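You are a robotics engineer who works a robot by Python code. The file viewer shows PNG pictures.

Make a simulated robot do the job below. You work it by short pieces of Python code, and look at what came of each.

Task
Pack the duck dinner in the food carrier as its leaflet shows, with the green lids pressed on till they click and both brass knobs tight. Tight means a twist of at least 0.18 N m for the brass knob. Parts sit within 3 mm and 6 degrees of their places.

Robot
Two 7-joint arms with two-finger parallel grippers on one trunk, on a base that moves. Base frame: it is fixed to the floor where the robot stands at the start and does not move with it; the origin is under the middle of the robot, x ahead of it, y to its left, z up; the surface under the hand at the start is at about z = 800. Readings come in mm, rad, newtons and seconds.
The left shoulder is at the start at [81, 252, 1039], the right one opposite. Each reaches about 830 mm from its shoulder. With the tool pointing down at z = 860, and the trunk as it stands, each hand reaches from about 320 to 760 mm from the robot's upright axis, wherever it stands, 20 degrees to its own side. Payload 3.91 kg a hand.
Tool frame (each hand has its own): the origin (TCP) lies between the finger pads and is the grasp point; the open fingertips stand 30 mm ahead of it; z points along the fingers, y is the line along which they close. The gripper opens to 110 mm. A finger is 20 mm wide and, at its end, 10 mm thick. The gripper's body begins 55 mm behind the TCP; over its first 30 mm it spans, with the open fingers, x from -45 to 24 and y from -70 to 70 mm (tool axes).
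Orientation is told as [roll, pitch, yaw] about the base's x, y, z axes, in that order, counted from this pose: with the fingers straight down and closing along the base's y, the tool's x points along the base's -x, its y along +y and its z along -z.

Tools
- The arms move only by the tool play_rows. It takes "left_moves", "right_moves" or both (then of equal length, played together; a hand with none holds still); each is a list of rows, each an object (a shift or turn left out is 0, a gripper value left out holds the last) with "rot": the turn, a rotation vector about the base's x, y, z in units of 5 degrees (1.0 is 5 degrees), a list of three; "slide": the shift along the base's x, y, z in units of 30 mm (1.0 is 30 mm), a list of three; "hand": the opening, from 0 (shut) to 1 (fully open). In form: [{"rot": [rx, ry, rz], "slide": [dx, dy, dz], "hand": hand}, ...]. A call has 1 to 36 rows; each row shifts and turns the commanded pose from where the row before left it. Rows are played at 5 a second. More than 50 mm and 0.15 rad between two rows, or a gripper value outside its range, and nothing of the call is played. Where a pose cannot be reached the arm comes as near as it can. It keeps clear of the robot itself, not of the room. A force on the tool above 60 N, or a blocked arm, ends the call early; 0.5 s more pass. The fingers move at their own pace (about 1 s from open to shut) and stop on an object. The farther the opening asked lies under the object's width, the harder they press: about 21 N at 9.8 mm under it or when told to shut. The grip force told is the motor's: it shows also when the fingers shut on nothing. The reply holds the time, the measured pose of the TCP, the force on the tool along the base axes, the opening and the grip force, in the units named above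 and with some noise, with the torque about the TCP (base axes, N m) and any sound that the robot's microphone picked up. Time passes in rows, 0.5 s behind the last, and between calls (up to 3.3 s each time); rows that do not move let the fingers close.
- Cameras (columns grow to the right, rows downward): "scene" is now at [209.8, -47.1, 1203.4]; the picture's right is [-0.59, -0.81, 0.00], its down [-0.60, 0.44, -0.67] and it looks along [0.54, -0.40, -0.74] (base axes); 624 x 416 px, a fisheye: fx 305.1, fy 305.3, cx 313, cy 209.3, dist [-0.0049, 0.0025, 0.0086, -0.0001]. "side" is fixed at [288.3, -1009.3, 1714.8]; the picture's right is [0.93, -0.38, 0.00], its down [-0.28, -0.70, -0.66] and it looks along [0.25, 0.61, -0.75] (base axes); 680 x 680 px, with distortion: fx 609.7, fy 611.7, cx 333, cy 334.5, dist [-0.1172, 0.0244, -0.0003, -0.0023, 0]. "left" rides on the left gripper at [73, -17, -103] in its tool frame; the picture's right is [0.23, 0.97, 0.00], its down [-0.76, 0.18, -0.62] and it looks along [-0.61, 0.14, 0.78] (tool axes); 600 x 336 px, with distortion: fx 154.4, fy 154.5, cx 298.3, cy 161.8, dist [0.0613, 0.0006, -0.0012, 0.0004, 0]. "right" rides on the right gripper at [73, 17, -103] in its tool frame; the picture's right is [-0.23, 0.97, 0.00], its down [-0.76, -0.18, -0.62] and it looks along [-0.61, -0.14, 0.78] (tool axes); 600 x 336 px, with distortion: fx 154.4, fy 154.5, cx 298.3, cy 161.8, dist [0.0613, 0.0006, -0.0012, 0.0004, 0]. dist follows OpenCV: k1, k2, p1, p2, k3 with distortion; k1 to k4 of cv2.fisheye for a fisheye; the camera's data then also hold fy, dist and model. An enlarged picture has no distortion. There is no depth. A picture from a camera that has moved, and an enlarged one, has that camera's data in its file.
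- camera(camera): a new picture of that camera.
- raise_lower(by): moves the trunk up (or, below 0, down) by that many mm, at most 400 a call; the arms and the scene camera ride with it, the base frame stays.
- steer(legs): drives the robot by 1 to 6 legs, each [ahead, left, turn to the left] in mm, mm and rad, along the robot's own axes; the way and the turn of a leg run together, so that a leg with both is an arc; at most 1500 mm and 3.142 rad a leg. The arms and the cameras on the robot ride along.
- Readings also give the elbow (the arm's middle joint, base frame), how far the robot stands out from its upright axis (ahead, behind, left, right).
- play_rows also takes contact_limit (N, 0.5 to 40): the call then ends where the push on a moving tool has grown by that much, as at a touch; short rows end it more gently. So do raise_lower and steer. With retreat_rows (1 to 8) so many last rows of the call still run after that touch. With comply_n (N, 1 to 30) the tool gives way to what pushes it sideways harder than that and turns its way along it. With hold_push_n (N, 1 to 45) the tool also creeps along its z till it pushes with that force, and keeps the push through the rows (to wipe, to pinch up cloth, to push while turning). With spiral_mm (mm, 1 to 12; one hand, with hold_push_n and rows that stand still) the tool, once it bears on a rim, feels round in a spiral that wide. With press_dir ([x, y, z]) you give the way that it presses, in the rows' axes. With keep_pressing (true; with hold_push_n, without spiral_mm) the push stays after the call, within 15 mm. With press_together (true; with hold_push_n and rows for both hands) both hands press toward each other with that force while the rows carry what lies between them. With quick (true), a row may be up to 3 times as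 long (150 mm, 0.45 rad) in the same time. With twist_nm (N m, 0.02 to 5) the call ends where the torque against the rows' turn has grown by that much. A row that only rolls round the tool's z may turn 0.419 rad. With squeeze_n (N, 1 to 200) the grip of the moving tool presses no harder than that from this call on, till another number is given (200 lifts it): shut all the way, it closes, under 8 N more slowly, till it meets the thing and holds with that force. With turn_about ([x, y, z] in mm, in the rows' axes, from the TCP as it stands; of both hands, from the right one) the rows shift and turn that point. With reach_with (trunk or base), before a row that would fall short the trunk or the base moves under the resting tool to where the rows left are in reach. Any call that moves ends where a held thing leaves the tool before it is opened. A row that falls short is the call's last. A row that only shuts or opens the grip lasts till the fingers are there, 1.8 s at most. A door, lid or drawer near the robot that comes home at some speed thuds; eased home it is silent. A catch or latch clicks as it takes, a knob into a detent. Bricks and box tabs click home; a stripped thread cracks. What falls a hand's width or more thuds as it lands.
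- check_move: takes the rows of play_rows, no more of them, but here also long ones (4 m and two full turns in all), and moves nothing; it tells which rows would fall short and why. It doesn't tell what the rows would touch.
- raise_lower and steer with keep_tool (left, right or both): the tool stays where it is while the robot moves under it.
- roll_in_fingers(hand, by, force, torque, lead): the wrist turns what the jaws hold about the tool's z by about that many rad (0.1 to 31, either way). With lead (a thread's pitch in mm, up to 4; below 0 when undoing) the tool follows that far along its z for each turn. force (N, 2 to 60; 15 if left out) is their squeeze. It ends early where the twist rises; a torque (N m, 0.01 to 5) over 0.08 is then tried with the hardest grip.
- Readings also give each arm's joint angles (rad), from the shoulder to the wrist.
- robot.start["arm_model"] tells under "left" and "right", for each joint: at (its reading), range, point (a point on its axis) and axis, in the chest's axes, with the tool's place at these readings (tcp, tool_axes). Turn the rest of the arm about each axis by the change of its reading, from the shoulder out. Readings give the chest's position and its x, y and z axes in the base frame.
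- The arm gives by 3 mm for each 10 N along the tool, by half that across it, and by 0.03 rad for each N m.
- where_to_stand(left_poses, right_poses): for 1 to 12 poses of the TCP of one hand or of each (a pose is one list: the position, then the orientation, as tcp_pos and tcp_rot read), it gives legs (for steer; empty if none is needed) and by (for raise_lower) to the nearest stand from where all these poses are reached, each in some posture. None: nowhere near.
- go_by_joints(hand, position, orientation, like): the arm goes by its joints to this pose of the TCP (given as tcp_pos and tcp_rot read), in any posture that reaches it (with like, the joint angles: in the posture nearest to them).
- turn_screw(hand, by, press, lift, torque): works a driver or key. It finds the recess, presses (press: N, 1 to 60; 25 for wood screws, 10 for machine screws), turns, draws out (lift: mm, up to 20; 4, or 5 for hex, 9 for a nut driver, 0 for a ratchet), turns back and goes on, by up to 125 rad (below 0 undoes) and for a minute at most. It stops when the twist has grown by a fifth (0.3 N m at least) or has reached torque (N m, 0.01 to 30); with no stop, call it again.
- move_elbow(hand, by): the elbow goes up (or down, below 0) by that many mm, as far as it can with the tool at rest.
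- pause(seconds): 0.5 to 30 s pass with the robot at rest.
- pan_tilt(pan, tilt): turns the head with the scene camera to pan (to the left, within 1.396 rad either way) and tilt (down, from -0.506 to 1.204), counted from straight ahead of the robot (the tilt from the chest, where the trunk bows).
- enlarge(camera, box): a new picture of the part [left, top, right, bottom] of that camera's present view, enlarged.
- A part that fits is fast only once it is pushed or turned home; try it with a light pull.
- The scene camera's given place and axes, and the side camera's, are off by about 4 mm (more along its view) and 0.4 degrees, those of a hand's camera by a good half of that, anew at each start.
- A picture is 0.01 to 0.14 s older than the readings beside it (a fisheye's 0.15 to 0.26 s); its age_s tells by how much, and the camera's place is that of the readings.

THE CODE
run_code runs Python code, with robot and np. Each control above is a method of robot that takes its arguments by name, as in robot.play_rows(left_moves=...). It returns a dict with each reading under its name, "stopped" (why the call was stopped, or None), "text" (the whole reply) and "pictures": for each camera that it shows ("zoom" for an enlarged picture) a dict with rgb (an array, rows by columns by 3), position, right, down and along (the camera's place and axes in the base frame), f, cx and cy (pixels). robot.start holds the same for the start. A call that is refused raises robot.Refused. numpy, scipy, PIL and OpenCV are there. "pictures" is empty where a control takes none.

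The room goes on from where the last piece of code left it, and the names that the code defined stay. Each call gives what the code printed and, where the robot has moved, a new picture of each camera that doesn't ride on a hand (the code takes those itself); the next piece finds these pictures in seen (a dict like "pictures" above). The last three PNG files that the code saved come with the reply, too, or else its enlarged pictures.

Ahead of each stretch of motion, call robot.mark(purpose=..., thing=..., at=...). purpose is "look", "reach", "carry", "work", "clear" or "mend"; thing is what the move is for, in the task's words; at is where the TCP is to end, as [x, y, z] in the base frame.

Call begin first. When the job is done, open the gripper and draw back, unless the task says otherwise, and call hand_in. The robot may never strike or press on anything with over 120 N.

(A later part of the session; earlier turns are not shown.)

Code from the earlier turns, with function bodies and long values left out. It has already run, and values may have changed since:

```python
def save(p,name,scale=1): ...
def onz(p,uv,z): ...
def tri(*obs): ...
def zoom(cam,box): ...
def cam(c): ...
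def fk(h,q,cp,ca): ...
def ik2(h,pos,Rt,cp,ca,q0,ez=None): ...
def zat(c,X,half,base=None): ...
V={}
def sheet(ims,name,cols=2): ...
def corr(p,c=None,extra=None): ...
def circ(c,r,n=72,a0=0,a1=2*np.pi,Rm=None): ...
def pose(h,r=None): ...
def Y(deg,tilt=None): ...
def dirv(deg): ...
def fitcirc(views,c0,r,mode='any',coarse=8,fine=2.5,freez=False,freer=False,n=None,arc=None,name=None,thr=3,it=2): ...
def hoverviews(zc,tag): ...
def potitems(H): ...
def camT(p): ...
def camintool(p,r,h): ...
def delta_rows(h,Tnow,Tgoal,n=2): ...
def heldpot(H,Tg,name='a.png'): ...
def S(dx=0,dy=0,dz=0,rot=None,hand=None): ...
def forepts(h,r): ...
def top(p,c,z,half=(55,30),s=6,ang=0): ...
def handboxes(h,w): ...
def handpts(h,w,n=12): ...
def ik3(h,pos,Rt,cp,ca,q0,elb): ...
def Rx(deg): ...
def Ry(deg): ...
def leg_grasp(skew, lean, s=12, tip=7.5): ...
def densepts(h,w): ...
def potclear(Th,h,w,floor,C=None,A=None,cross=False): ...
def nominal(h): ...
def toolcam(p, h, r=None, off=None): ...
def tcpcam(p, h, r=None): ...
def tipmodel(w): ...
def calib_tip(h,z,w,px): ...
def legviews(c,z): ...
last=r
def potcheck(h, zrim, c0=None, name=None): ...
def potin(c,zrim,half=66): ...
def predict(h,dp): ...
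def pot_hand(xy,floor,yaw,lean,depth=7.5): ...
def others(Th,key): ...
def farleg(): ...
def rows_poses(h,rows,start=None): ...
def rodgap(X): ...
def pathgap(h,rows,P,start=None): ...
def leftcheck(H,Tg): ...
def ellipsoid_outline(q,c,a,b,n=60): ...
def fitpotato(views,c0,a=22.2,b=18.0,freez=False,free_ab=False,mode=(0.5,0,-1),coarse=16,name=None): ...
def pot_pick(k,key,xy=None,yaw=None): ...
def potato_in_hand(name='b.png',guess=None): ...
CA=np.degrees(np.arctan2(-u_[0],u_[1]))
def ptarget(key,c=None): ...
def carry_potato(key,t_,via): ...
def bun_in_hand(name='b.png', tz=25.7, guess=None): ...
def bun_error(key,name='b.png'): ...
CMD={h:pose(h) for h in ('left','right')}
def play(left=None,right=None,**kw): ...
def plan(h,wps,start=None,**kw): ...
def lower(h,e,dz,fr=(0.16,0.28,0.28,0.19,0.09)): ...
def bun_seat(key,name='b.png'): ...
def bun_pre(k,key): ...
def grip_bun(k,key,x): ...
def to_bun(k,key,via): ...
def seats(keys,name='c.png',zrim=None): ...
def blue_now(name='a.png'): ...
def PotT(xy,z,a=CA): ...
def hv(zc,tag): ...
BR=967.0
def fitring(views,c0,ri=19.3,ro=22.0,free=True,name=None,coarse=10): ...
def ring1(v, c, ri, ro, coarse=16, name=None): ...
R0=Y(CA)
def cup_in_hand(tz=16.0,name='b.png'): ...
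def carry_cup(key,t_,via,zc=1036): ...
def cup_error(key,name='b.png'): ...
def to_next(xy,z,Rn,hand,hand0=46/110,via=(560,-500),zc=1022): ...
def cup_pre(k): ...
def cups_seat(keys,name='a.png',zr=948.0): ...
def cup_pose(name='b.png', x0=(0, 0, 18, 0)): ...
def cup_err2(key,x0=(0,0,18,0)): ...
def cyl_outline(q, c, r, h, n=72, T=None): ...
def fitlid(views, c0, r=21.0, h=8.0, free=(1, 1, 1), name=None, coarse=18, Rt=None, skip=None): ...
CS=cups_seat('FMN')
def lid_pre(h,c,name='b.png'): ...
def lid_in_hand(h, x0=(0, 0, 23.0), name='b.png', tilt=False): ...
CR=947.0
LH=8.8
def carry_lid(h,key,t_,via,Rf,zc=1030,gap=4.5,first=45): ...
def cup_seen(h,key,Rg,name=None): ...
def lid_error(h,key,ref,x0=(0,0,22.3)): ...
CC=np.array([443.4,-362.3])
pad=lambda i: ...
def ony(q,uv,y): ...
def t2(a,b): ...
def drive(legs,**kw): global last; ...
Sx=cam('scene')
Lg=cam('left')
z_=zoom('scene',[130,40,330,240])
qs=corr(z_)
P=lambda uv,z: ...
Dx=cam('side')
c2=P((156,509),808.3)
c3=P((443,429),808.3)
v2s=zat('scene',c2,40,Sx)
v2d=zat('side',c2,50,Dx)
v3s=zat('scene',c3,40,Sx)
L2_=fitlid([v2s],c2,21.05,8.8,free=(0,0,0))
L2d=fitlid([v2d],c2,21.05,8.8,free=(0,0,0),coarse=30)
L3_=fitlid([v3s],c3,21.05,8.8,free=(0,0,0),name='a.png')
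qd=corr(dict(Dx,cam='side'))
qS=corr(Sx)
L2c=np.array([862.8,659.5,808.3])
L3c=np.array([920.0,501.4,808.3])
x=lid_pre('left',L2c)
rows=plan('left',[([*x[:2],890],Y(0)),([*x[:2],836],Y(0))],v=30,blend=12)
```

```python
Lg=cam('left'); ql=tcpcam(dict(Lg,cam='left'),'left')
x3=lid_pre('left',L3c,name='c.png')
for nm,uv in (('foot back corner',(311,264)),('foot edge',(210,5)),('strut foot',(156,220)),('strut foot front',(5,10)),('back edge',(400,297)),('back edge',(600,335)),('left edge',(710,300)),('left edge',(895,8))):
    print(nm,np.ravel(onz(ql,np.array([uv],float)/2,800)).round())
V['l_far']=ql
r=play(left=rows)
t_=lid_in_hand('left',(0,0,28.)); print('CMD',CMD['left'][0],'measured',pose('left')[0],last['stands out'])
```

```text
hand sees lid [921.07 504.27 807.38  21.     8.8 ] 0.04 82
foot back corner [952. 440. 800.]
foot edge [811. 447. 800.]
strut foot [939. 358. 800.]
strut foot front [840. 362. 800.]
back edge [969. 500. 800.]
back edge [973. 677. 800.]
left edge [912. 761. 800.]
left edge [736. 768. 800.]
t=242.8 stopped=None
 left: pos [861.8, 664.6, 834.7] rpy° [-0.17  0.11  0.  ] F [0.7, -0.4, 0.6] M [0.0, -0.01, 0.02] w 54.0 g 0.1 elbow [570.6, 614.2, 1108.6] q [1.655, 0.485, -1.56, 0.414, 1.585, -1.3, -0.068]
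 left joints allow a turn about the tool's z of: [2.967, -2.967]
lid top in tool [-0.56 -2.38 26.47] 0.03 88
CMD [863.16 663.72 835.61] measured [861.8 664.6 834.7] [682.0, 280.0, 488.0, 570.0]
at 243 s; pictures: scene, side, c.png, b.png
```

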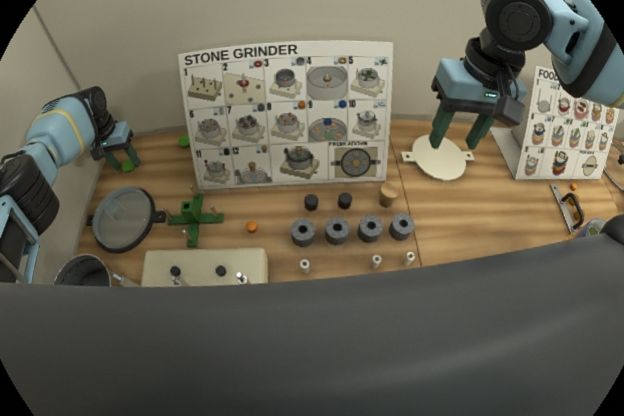

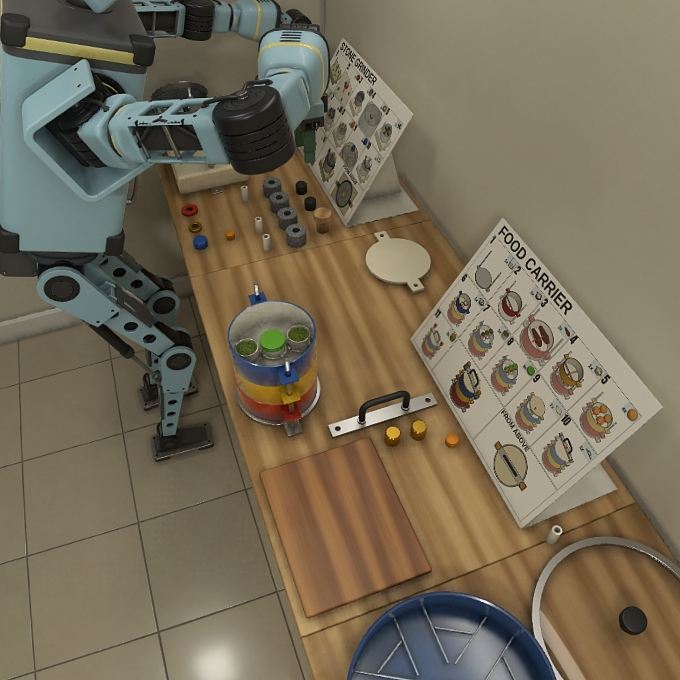

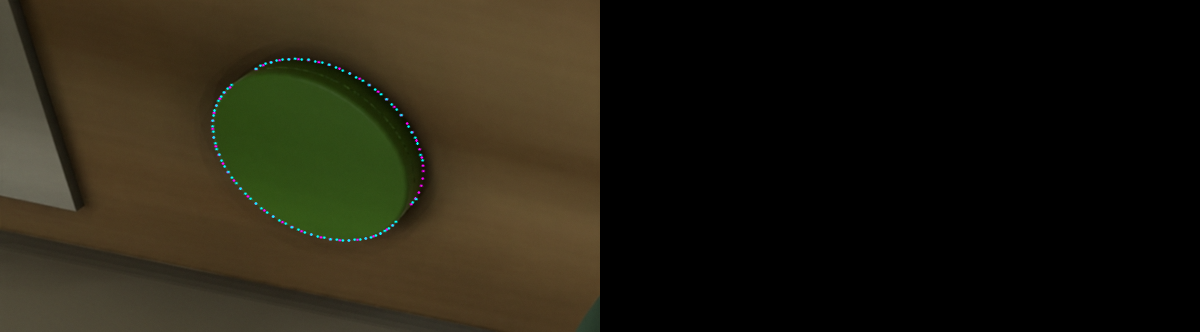

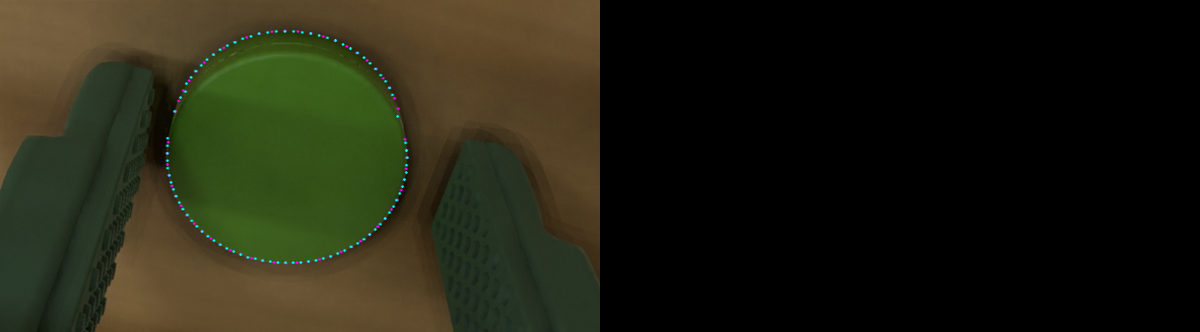

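```python
r=play(left=[S(0,-1.2,-2.4),S(0,-0.4,-1.8)],contact_limit=4)
r=play(left=[S(hand=0.0),S()],squeeze_n=200)
t_=lid_in_hand('left',(0,0,22.5)); print('CMD',CMD['left'][0],'measured',pose('left')[0])
```

```text
t=243.7 stopped=None
 left: pos [864.1, 661.3, 831.5] rpy° [-0.06  0.11  0.11] F [0.0, -0.4, -0.5] M [-0.03, 0.02, 0.01] w 54.0 g 0.0 elbow [570.3, 614.2, 1106.7] q [1.649, 0.478, -1.559, 0.408, 1.581, -1.295, -0.065]
 left joints allow a turn about the tool's z of: [2.967, -2.967]
t=244.7 stopped=None
 left: pos [864.1, 661.5, 831.6] rpy° [-0.06  0.11  0.11] F [0.3, 0.1, -0.1] M [0.04, -0.01, 0.03] w 41.3 g 20.8 elbow [570.3, 614.2, 1106.7] q [1.649, 0.478, -1.559, 0.41, 1.581, -1.295, -0.065]
 left_mean force: [0.05, -0.02, 0.29]
 right_mean force: [0.01, -0.27, 0.26]
 left joints allow a turn about the tool's z of: [2.967, -2.967]
lid top in tool [-0.35  0.03 23.16] 0.02 55
CMD [863.16 662.12 831.41] measured [864.1 661.5 831.6]
at 245 s; pictures: scene, side, b.png
```

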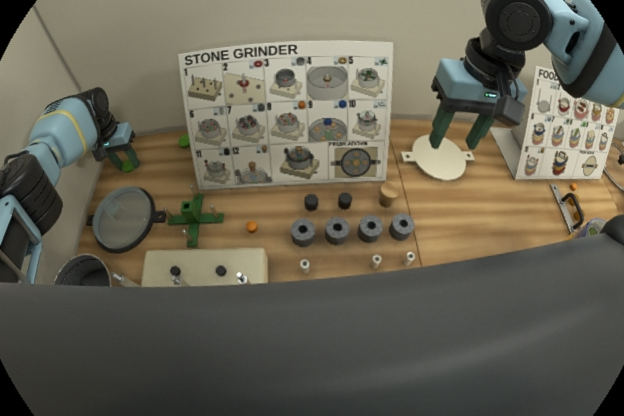

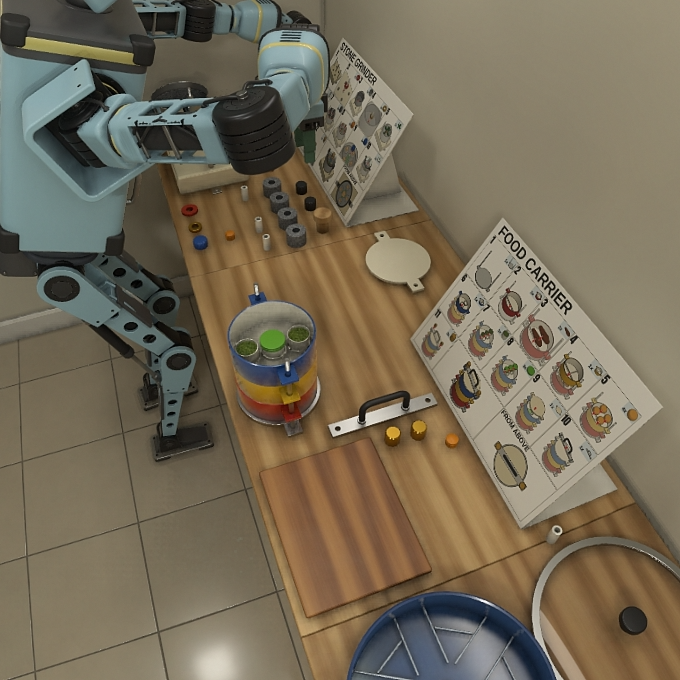

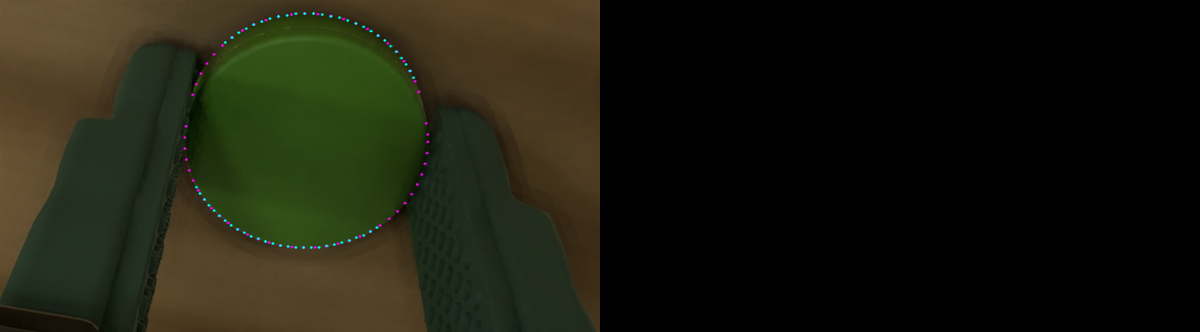

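```python
robot.mark(purpose='carry',thing='green lid',at=[399,-361,975])
p,Rm=CMD['left']
rows=plan('left',[(p+[0,0,40],Rm),([860,650,925],Rm)],v=32,blend=15); print(robot.check_move(left_moves=rows)['text'])
r=play(left=rows); print(last['stands out'])
if not r['stopped'] and last['left_width']>39:
    r=drive([[-178,-80,0],[0,-412,0.008]])
    Sx=cam('scene'); Dx=cam('side')
    for c,h,B_ in (('scene',95,Sx),('side',75,Dx)):
        print(c,fitcirc([zat(c,[*CC,BR],h,B_)],[*CC,BR],69.1,'chroma_out',coarse=20),fitcirc.med)
```

```text
every row is in reach
t=246.1 stopped=None
 left: pos [859.2, 648.4, 921.0] rpy° [-0.06  0.11  0.11] F [0.0, -0.9, -0.6] M [0.02, -0.02, 0.01] w 41.3 g 20.9 elbow [554.1, 664.5, 1154.4] q [1.806, 0.649, -1.599, 0.792, 1.574, -1.428, 0.152]
 left joints allow a turn about the tool's z of: [3.142, -2.793]
[678.0, 280.0, 492.0, 570.0]
None [44.9, -254.5, 0.003] [678.0, 280.0, 491.0, 571.0] [675.5 162.3 921. ] [ 462.1 -491.1 1073.1] []
scene [ 443.64 -363.55  967.     69.1 ] 0.05970236427633324
side [ 443.5  -362.23  967.     69.1 ] 0.03117014459436973
at 251 s; pictures: scene, side, 925_zoom.png, 926_zoom.png
```

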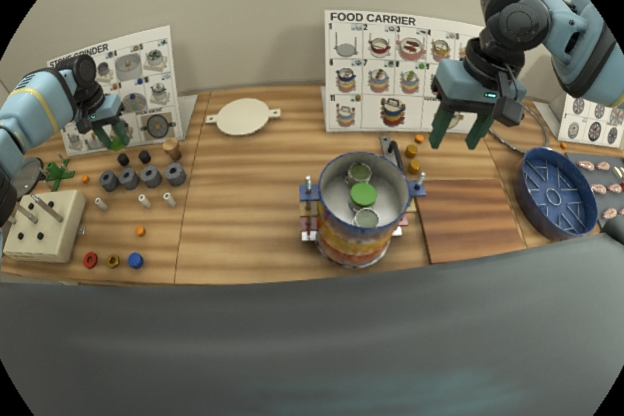

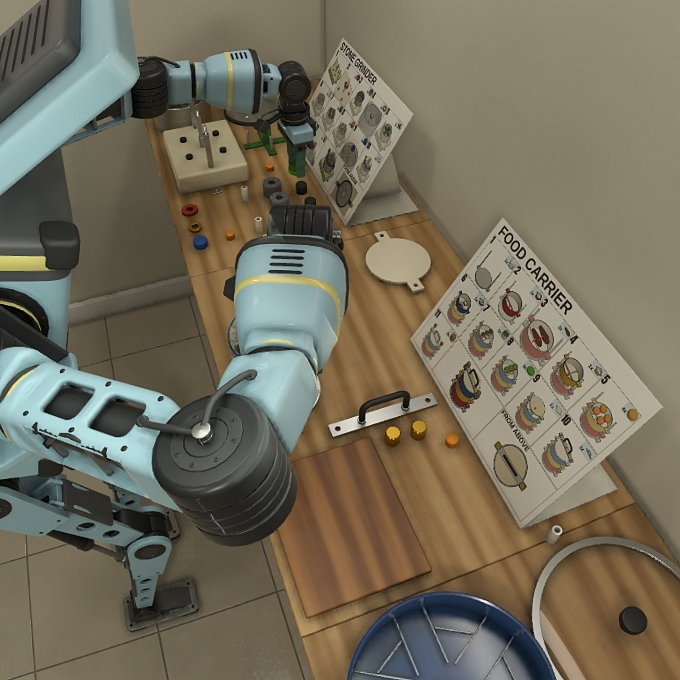

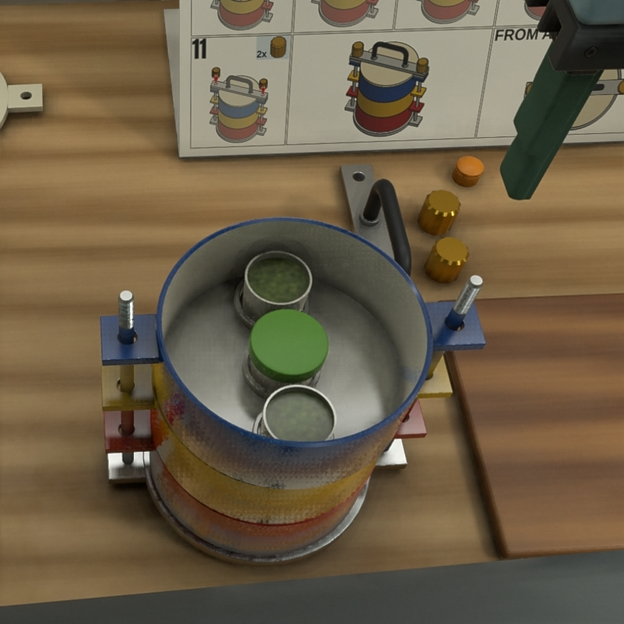

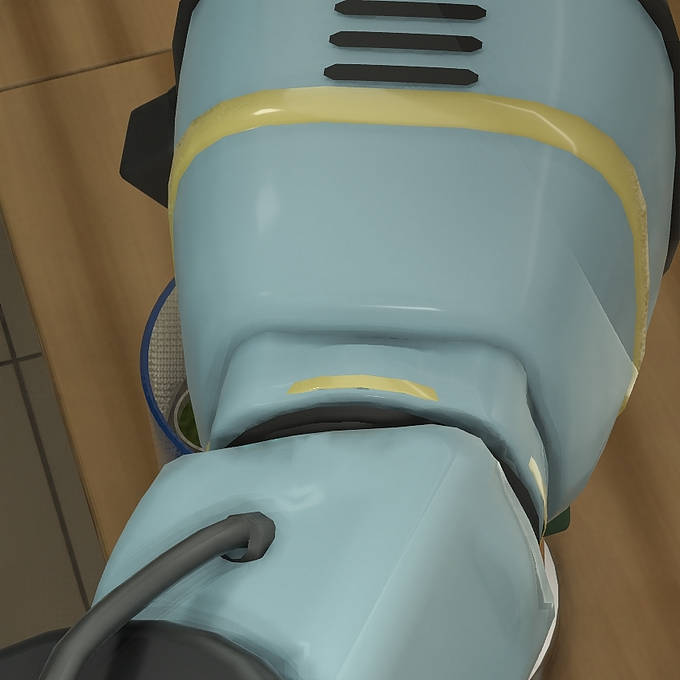

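```python
R180=Y(CA-180); h='left'; p,Rm=CMD[h]; t_=lid_in_hand('left',(0,0,23.))
pf=np.r_[CS['N'][:2]+[0,-1.0],CR+6.5+LH]-R180@t_
rl=plan('left',[([620,40,985],Y(-30)),([470,-190,1052],Y(-115)),([pf[0]+3,pf[1]+16,1052],Y(-172)),([pf[0],pf[1],1030],R180),(pf,R180)],v=40,w=0.135,blend=22)
rr=plan('right',[([490,-650,1074],R0)],n=8); rr=rr+[S()]*(len(rl)-len(rr))
P=np.vstack(list(densepts(h,42).values())+[circ(t_+[0,0,LH],21,24)])
print(pf,len(rl),robot.check_move(left_moves=rl,right_moves=rr)['text'],pathgap(h,rl,P,CMD[h]))
```

```text
lid top in tool [-0.4   0.11 23.3 ] 0.04 57
[ 399.28 -361.59  985.6 ] 27 every row is in reach [411. 386. 354. 325. 297. 271. 247. 226. 206. 189. 174. 159. 137. 114.  91.  70.  50.  32.  21.  20.  20.  21.  34.  47.  56.  56.  53.]
at 251 s; pictures: scene, side, b.png
```

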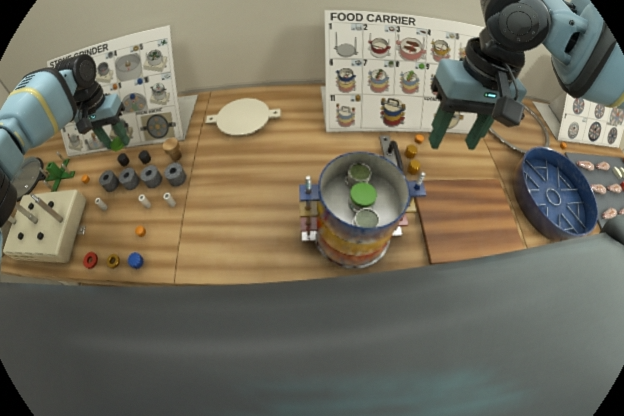

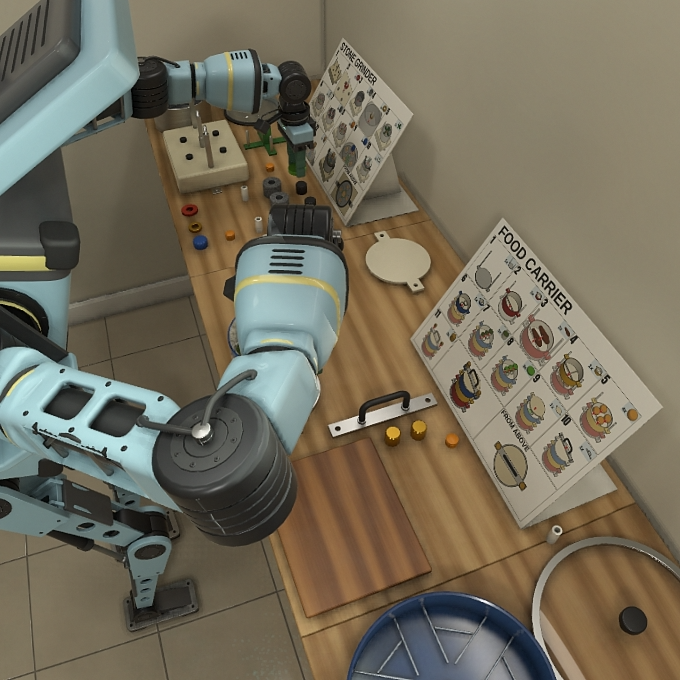

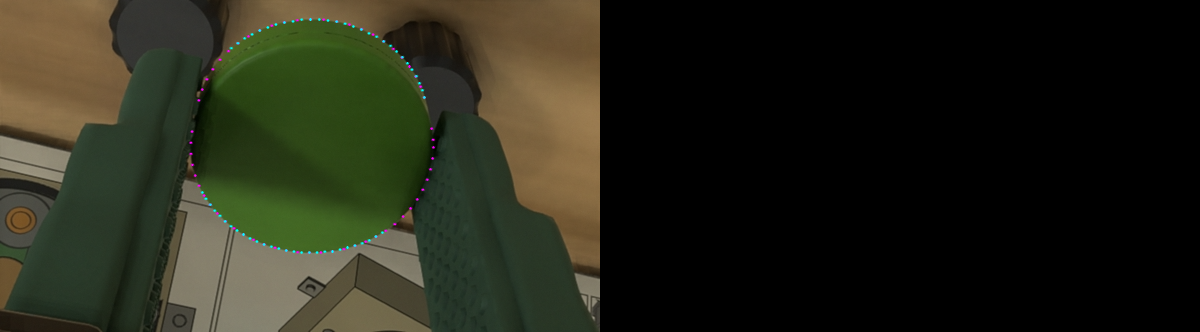

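```python
pf=pf+[2,0,0.5]
rl=plan('left',[([620,40,985],Y(-30)),([470,-190,1052],Y(-115)),([pf[0]+4,pf[1]+16,1052],Y(-172)),([pf[0]+1,pf[1],1030],R180),(pf,R180)],v=40,w=0.135,blend=22)
rr=plan('right',[([490,-650,1074],R0)],n=8); rr=rr+[S()]*(len(rl)-len(rr))
r=play(left=rl,right=rr)
e,h_=lid_error('left','N','F',(0,0,23.2))
Sx=cam('scene'); Dx=cam('side')
sheet([zat('scene',[*CS['N'][:2],CR+5],36,Sx)['rgb'],zat('side',[*CS['N'][:2],CR+5],40,Dx)['rgb']],'a.png')
```

```text
t=257.0 stopped=None
 left: pos [401.9, -359.6, 986.2] rpy° [  0.17  -0.17 178.13] F [0.2, 0.3, 0.3] M [-0.01, 0.01, 0.01] w 41.3 g 21.4 elbow [416.3, -49.2, 1181.9] q [1.901, -0.063, -1.583, 1.663, 1.539, -1.559, -1.449]
 right: pos [489.5, -649.4, 1074.9] rpy° [ 0.06 -0.23 -2.23] F [-0.3, -0.4, 0.4] M [0.01, 0.02, 0.02] w 52.6 g 0.0 elbow [226.8, -807.3, 1239.0] q [2.337, 1.216, -1.838, 1.866, 1.733, -1.635, 0.675]
 left joints allow a turn about the tool's z of: [1.396, -4.363]
 right joints allow a turn about the tool's z of: [2.269, -3.665]
lid top in tool [-0.32  0.13 22.97] 0.03 56
pot seen by left [ 443.37 -361.91  966.37   69.1 ] res 0.04 offset [-0.03  0.39]
by pot rim: shift [-2.63 -0.49] gap 8.1
by cup F : shift [-2.87 -0.51] radii [17.77 19.02] 0.02 89
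axis [-0. -0. -1.] CMD-meas [-0.44 -1.39 -0.07]
at 257 s; pictures: scene, side, b.png, a.png
```

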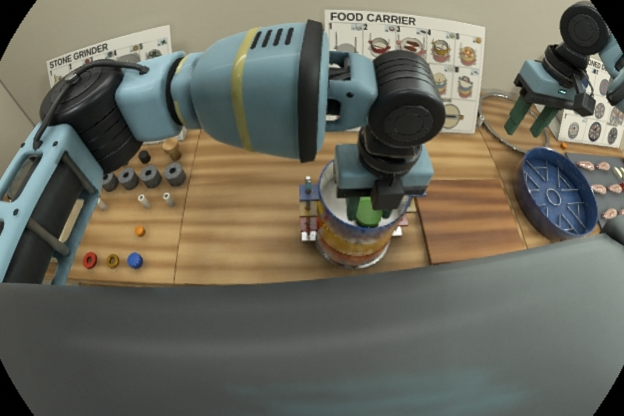

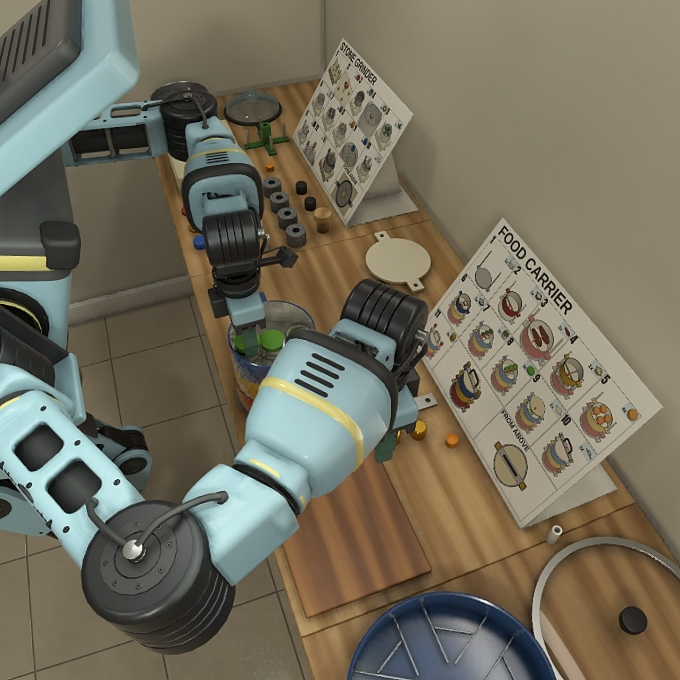

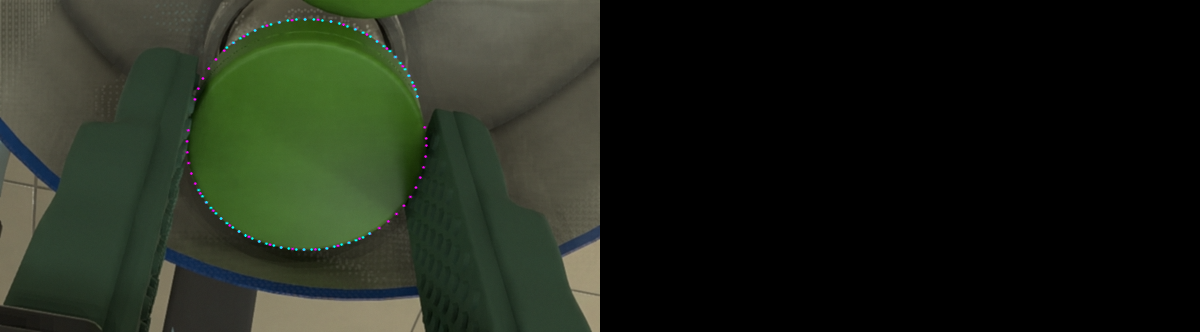

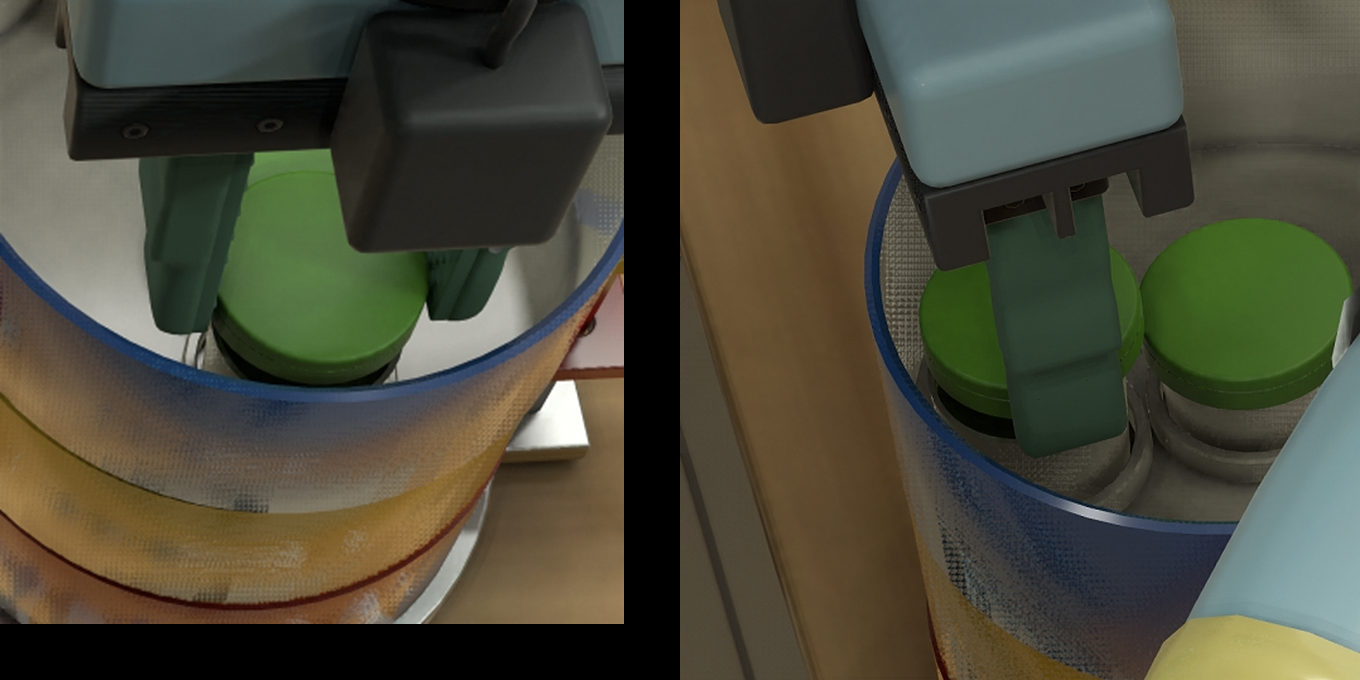

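```python
r=play(left=[S(-1.8,0,-1.5),S(-0.8,0,-2.5),S(dz=-1.5)],contact_limit=4)
e,h_=lid_error('left','N','F',(0,0,23.2))
def side_lid(key,h_,e,name='a.png'):
    Dx=cam('side'); c=np.r_[CS[key][:2]-e,CR+h_+LH]; v=zat('side',c,40,Dx)
    x=fitlid([v],c,21.0,8.8,free=(0,0,0),name=name,coarse=6); n=np.cross(x[:3]-corr(v)['position'],[0,0,1]); n/=np.linalg.norm(n)
    print('side: shift along',n[:2],round((CS[key][:2]-x[:2])@n[:2],2),'hand says',round(e@n[:2],2),fitlid.med,fitlid.n)
side_lid('N',h_,e)
```

```text
t=258.0 stopped=None
 left: pos [399.2, -360.3, 981.2] rpy° [  0.17  -0.17 178.19] F [-0.3, -0.1, 0.1] M [0.01, -0.01, -0.04] w 41.3 g 20.3 elbow [419.7, -50.8, 1174.1] q [1.894, -0.065, -1.592, 1.67, 1.531, -1.553, -1.438]
 left joints allow a turn about the tool's z of: [1.571, -4.538]
lid top in tool [-0.41  0.15 23.18] 0.03 55
pot seen by left [ 443.71 -362.21  966.4    69.1 ] res 0.03 offset [0.31 0.09]
by pot rim: shift [ 0.5  -0.06] gap 2.8
by cup F : shift [ 0.42 -0.04] radii [17.78 19.02] 0.02 80
axis [-0. -0. -1.] CMD-meas [-0.34 -0.69 -0.57]
side: shift along [ 0.99 -0.17] 0.48 hand says 0.5 0.05 37
at 258 s; pictures: scene, side, b.png, a.png
```

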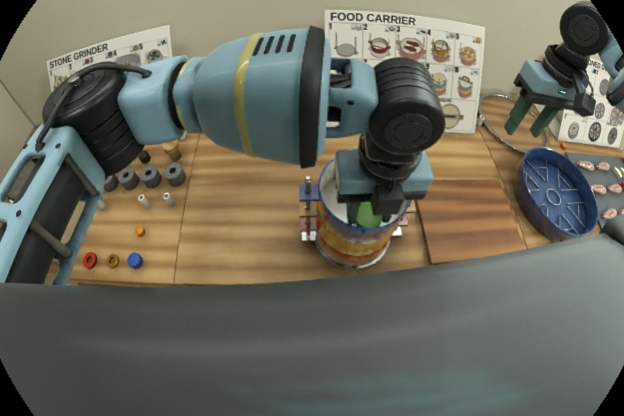

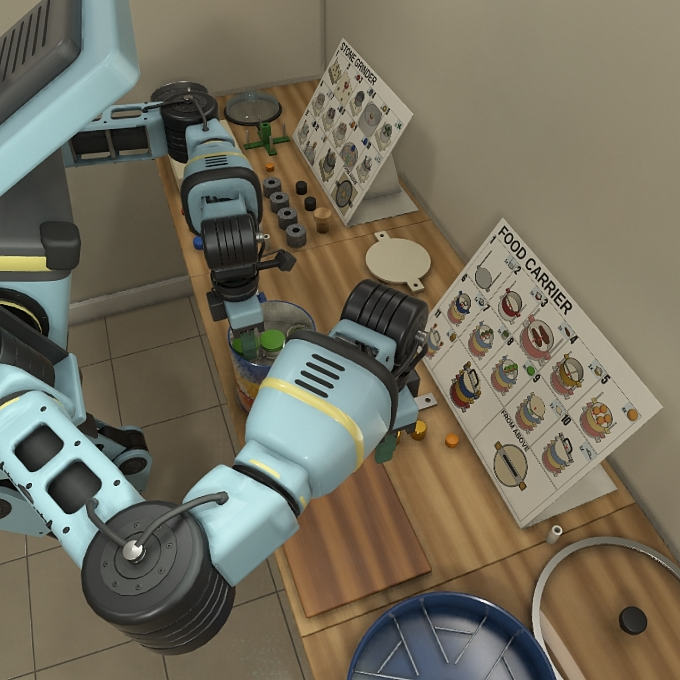

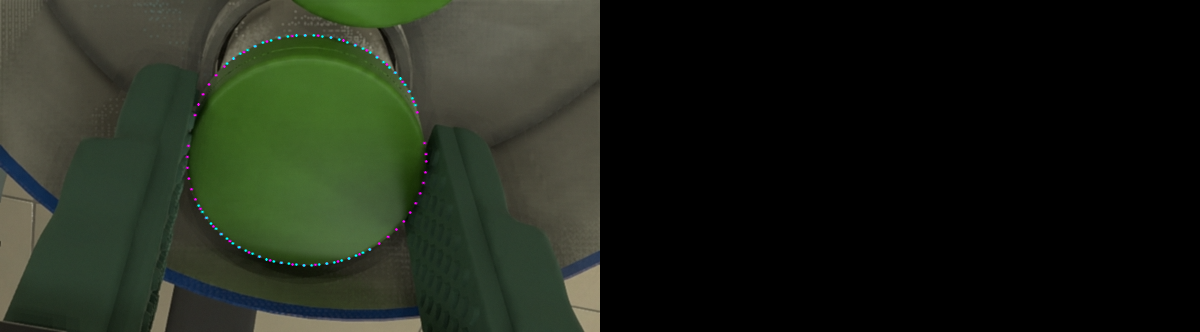

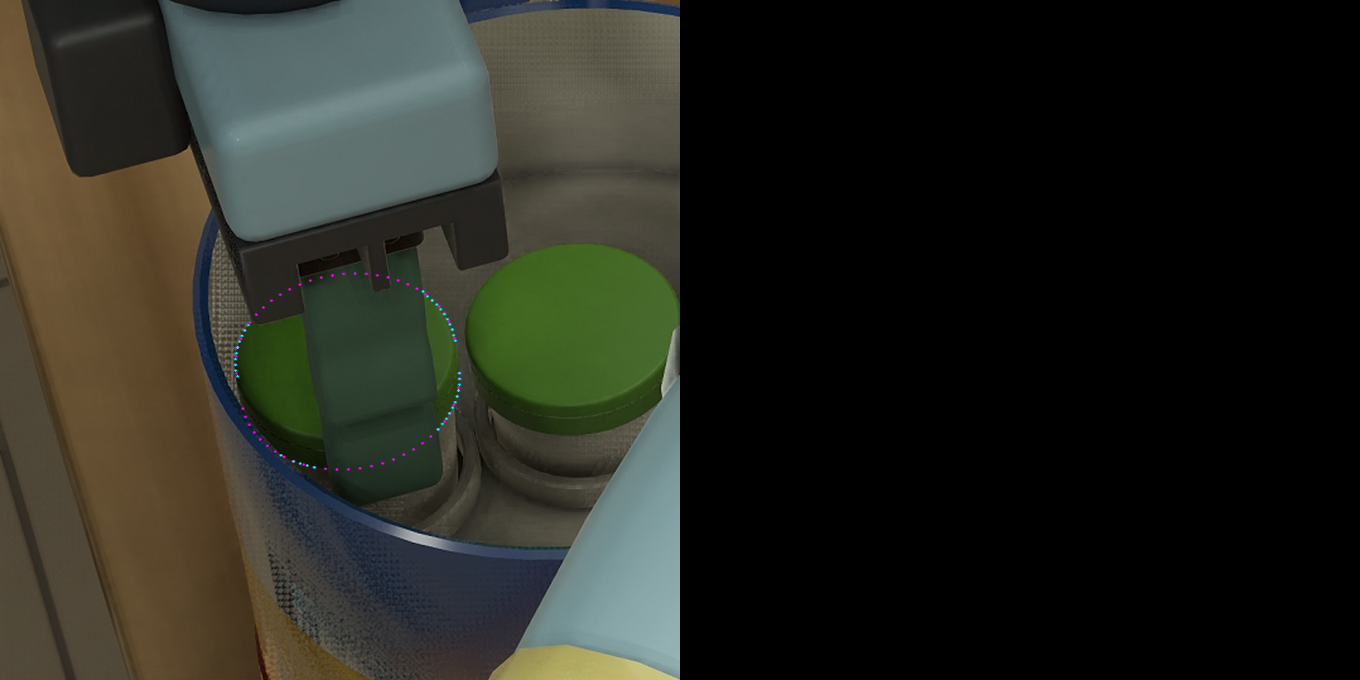

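```python
robot.mark(purpose='work',thing='green lid',at=[399.7,-360.3,973])
r=play(left=[S(0.6,0.3,-1.3)]+[S(dz=-1.6)]*8,contact_limit=8)
e,h_=lid_error('left','N','F',(0,0,23.2))
```

```text
t=260.2 stopped=stopped in row 9 (left hand): the force on the tool changed by as much as was asked; the commanded pose now lies on the row's line, as far along as the tool got
 left: pos [398.5, -359.2, 972.0] rpy° [  0.11  -0.06 178.19] F [0.4, -0.3, 0.4] M [0.02, 0.01, 0.02] w 41.3 g 20.6 elbow [418.3, -51.1, 1174.3] q [1.89, -0.066, -1.614, 1.667, 1.524, -1.532, -1.438]
 left joints allow a turn about the tool's z of: [1.571, -4.538]
 heard: snap
 stopped in row 9 (left hand): the force on the tool changed by as much as was asked; the commanded pose now lies on the row's line, as far along as the tool got
lid top in tool [-0.45  0.17 23.32] 0.05 50
pot seen by left [ 442.99 -361.07  965.42   69.1 ] res 0.03 offset [-0.41  1.23]
by pot rim: shift [ 0.45 -0.04] gap -5.5
by cup F : shift [0.3  0.02] radii [17.77 19.01] 0.01 78
axis [-0. -0. -1.] CMD-meas [0. 0. 0.]
at 260 s; pictures: scene, side, b.png
```

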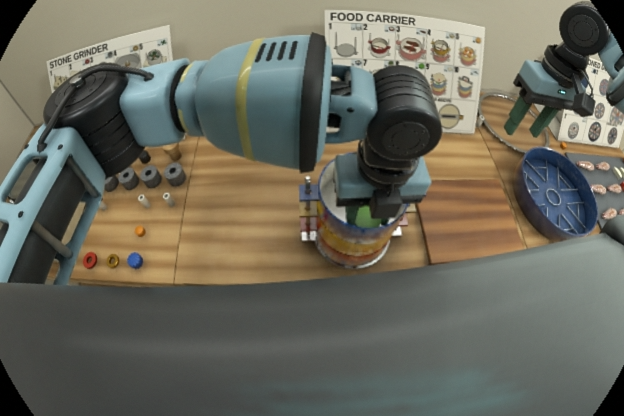

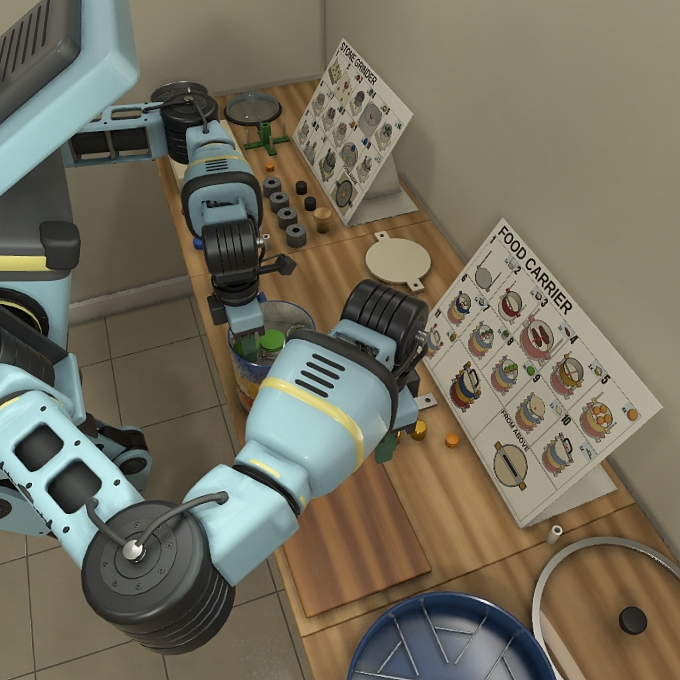

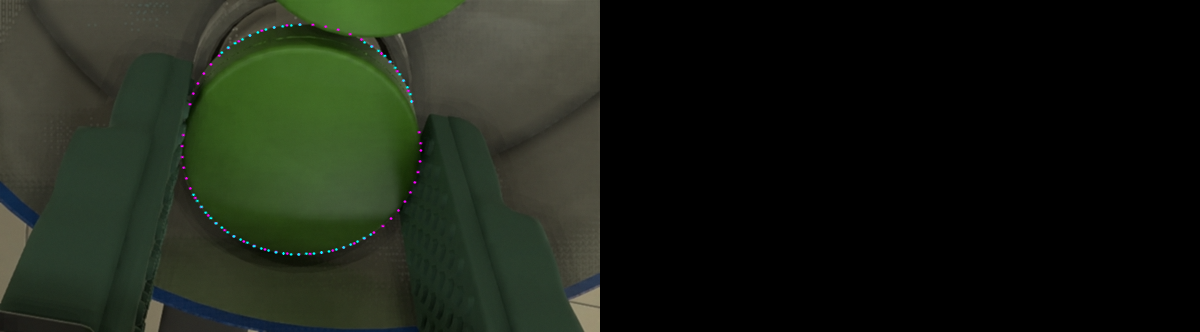

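```python
L3h=np.array([921.0,503.5,808.3])
def leaflet_pts():
    a,b,c,d=np.array([765,447,800.]),np.array([911,440,1064.]),np.array([745,27,800.]),np.array([892,18,1065.])
    u=np.linspace(0,1,50)[:,None,None]; v=np.linspace(0,0.4,18)[None,:,None]
    return ((a+(b-a)*u)*(1-v)+(c+(d-c)*u)*v).reshape(-1,3)
LP=leaflet_pts()
from scipy.spatial import cKDTree
LT=cKDTree(LP)
def lid_pose(c,yaw,lean,off=3.5,low=1.2):
    Rm=Y(yaw)@Ry(-lean); th=np.radians(lean); hx=-np.r_[dirv(yaw),0]   # horizontal, toward the camera side
    tip=np.r_[c[:2],c[2]-LH+low+10*np.sin(th)]-hx*off
    return tip-30*Rm[:,2],Rm
def arm_clear(p,Rm,B,q0,w=54):
    cp=np.array(last['chest position'])+np.r_[np.array(B)-last['robot x, y, heading'][:2],0]; ca=last['chest axes']
    q,e=ik2('left',p,Rm,cp,ca,q0); _,_,pts,axs=fk('left',q,cp,ca); W=pts[5]; a=pts[4]-W; a/=np.linalg.norm(a)
    out={'ik':round(e,1),'q':q.round(2)}
    for k,P in densepts('left',w).items():
        X=P@Rm.T+p; out[k]=(round(LT.query(X)[0].min()),round(970-X[:,0].max()),round(X[:,2].min()-799.5))
    out['wrist']=(round(LT.query(W)[0]-66),round(970-W[0]-66))
    out['fore']=round(min(LT.query(W+a*t)[0]-np.interp(t,[0,60,65,110,190,300],[40,40,76,72,45,45]) for t in np.arange(0,300,5.)))
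    out['elbow']=pts[3].round(); return out
qs_=np.array([1.7,0.55,-1.6,0.6,1.58,-1.3,0.0])
for yaw,lean in ((-20,15),(-30,15),(-40,15),(-30,20),(-40,20),(-50,20),(-40,25)):
    p,Rm=lid_pose(L3h,yaw,lean); print(yaw,lean,p.round(),arm_clear(p,Rm,(226,238),qs_))
```

```text
-20 15 [917. 505. 832.] {'ik': np.float64(0.0), 'q': array([ 1.65,  0.35, -1.59,  0.64,  1.52, -1.03, -0.06]), 'fingers': (64, 24, 1), 'body': (30, 22, 80), 'cam': (63, 110, 104), 'ring': (30, 42, 120), 'wrist': (15, 33), 'fore': 41, 'elbow': array([ 580.,  579., 1102.])}
-30 15 [917. 506. 832.] {'ik': np.float64(0.0), 'q': array([ 1.64,  0.34, -1.56,  0.58,  1.57, -1.05, -0.31]), 'fingers': (65, 19, 1), 'body': (37, 17, 80), 'cam': (80, 106, 104), 'ring': (37, 40, 120), 'wrist': (23, 29), 'fore': 49, 'elbow': array([ 581.,  574., 1101.])}
-40 15 [918. 506. 832.] {'ik': np.float64(0.0), 'q': array([ 1.64,  0.3 , -1.52,  0.47,  1.62, -1.08, -0.57]), 'fingers': (68, 15, 1), 'body': (40, 10, 80), 'cam': (93, 99, 104), 'ring': (44, 35, 120), 'wrist': (31, 24), 'fore': 50, 'elbow': array([ 584.,  561., 1099.])}
-30 20 [915. 507. 832.] {'ik': np.float64(0.0), 'q': array([ 1.63,  0.44, -1.55,  0.75,  1.54, -0.95, -0.23]), 'fingers': (64, 19, 1), 'body': (36, 24, 77), 'cam': (85, 115, 94), 'ring': (43, 50, 114), 'wrist': (34, 45), 'fore': 60, 'elbow': array([ 570.,  605., 1098.])}
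-40 20 [916. 508. 832.] {'ik': np.float64(0.0), 'q': array([ 1.62,  0.41, -1.5 ,  0.66,  1.61, -1.  , -0.51]), 'fingers': (68, 15, 1), 'body': (39, 15, 77), 'cam': (98, 107, 94), 'ring': (52, 46, 114), 'wrist': (43, 38), 'fore': 69, 'elbow': array([ 573.,  596., 1095.])}
-50 20 [917. 509. 832.] {'ik': np.float64(0.0), 'q': array([ 1.61,  0.35, -1.45,  0.51,  1.68, -1.06, -0.81]), 'fingers': (70, 12, 1), 'body': (45, 8, 77), 'cam': (110, 98, 94), 'ring': (60, 40, 114), 'wrist': (51, 29), 'fore': 68, 'elbow': array([ 578.,  577., 1094.])}
-40 25 [914. 509. 832.] {'ik': np.float64(0.0), 'q': array([ 1.59,  0.48, -1.47,  0.77,  1.61, -0.91, -0.5 ]), 'fingers': (68, 16, 1), 'body': (41, 21, 73), 'cam': (103, 114, 84), 'ring': (62, 54, 108), 'wrist': (55, 52), 'fore': 81, 'elbow': array([ 562.,  620., 1090.])}
at 260 s; pictures: none, as the robot has not moved
```

```python
robot.mark(purpose='clear',thing='green lid',at=[400,-360,1052])
r=play(left=[S(hand=48.5/110),S()])
p3,R3=lid_pose(L3h,-22,17); print(p3,arm_clear(p3,R3,(226,238),qs_))
Hov=np.array([878,562,912.]); print(arm_clear(Hov,R3,(226,238),qs_))
Pt=Hov-np.r_[np.array([226,238.])-last['robot x, y, heading'][:2],0]
p,Rm=CMD['left']
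rl=plan('left',[([p[0]+1,p[1],1015],Rm,48.5/110),([p[0]+2,p[1]+14,1055],Y(-175),0.46),([470,-190,1056],Y(-115),0.5),([620,-10,985],Y(-48)@Ry(-10),0.5),(Pt,R3,0.5)],v=42,w=0.138,blend=20,hand0=48.5/110)
print(Pt,len(rl),robot.check_move(left_moves=rl)['text'],pathgap('left',rl,np.vstack(list(densepts('left',52).values())),CMD['left']))
```

```text
t=261.1 stopped=None
 left: pos [398.5, -359.2, 972.0] rpy° [  0.11  -0.06 178.19] F [-0.1, 0.1, 0.2] M [0.01, -0.01, 0.01] w 48.3 g 0.1 elbow [418.3, -51.1, 1174.3] q [1.89, -0.066, -1.614, 1.669, 1.524, -1.532, -1.438]
 left_mean force: [-0.24, 0.04, 0.25]
 right_mean force: [0.44, 0.29, -0.08]
 left joints allow a turn about the tool's z of: [1.571, -4.538]
[916.11 505.47 832.31] {'ik': np.float64(0.0), 'q': array([ 1.64,  0.4 , -1.58,  0.71,  1.51, -0.99, -0.07]), 'fingers': (63, 23, 1), 'body': (31, 25, 79), 'cam': (68, 113, 100), 'ring': (33, 46, 118), 'wrist': (20, 39), 'fore': 46, 'elbow': array([ 576.,  592., 1101.])}
{'ik': np.float64(0.0), 'q': array([ 1.75,  0.7 , -1.56,  1.14,  1.47, -1.12,  0.06]), 'fingers': (79, 61, 81), 'body': (65, 63, 158), 'cam': (140, 152, 180), 'ring': (99, 84, 198), 'wrist': (102, 78), 'fore': 128, 'elbow': array([ 539.,  684., 1143.])}
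[696.9  69.8 912. ] 24 every row is in reach [ 47.  52.  50.  43.  36.  36.  28.  26.  30.  46.  67.  91. 109. 127. 145. 166. 185. 203. 224. 247. 273. 302. 330. 348.]
at 261 s; pictures: scene, side
```

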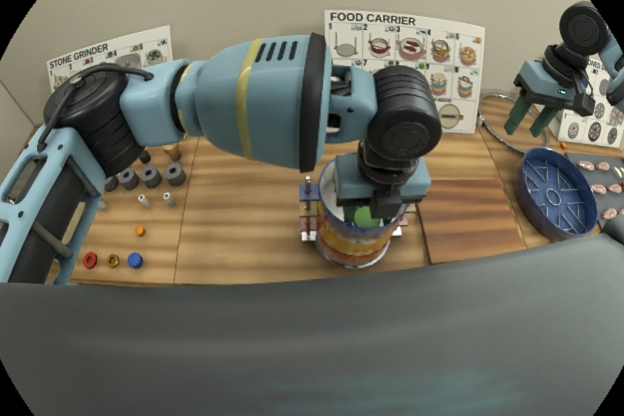

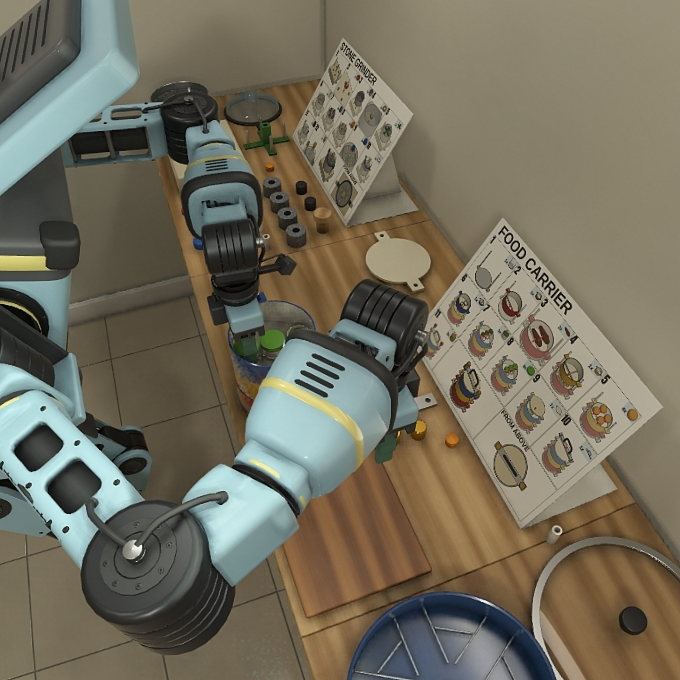

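```python
Bq=np.array([226,216.]); Hov=np.array([890,552,910.])
print(arm_clear(p3,R3,Bq,qs_)); print(arm_clear(Hov,R3,Bq,qs_))
Pt=Hov-np.r_[Bq-last['robot x, y, heading'][:2],0]
rl=plan('left',[([p[0]+1,p[1],1015],Rm,48.5/110),([p[0]+2,p[1]+14,1055],Y(-175),0.46),([470,-190,1056],Y(-115),0.5),([625,0,985],Y(-48)@Ry(-10),0.5),(Pt,R3,0.5)],v=42,w=0.138,blend=20,hand0=48.5/110)
X=np.vstack(list(densepts('left',55).values()))@R3.T+Pt
print(Pt,len(rl),robot.check_move(left_moves=rl)['text'],'leaflet gap',LT.query(X)[0].min())
robot.mark(purpose='reach',thing='green lid',at=p3.round(1).tolist())
r=play(left=rl); print(last['stands out'])
Sx=cam('scene')
for k in 'NM':
    c=np.r_[CS[k][:2],950.5]; x=fitlid([zat('scene',c,35,Sx)],c,21.05,8.8,free=(0,0,0),coarse=8); print(k,x,fitlid.med)
print(fitcirc([zat('scene',[*CC,BR],95,Sx)],[*CC,BR],69.1,'chroma_out',coarse=20)); save(zat('scene',[*CC,950],70,Sx),'a.png')
```

```text
{'ik': np.float64(0.0), 'q': array([ 1.64,  0.42, -1.57,  0.69,  1.53, -1.  , -0.12]), 'fingers': (63, 23, 1), 'body': (31, 25, 79), 'cam': (68, 113, 100), 'ring': (33, 46, 118), 'wrist': (20, 39), 'fore': 46, 'elbow': array([ 573.,  579., 1101.])}
{'ik': np.float64(0.0), 'q': array([ 1.75,  0.67, -1.55,  1.04,  1.5 , -1.12, -0.02]), 'fingers': (71, 49, 79), 'body': (56, 51, 156), 'cam': (127, 140, 178), 'ring': (87, 72, 196), 'wrist': (87, 66), 'fore': 113, 'elbow': array([ 545.,  654., 1142.])}
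[708.9  81.8 910. ] 24 every row is in reach leaflet gap 174.5249052952699
t=266.2 stopped=None
 left: pos [708.3, 80.4, 911.6] rpy° [ -0.46 -16.9  -22.12] F [0.4, -0.4, -1.0] M [0.02, -0.01, 0.03] w 55.0 g 0.1 elbow [363.4, 184.4, 1133.1] q [1.728, 0.674, -1.491, 1.042, 1.468, -1.152, -0.021]
 left joints allow a turn about the tool's z of: [2.967, -2.967]
[697.0, 280.0, 501.0, 625.0]
N [ 398.27 -360.48  950.5    21.05    8.8 ] 0.03
M [ 442.95 -362.45  950.5    21.05    8.8 ] 0.04
[ 443.72 -362.19  967.     69.1 ]
at 266 s; pictures: scene, side, a.png
```

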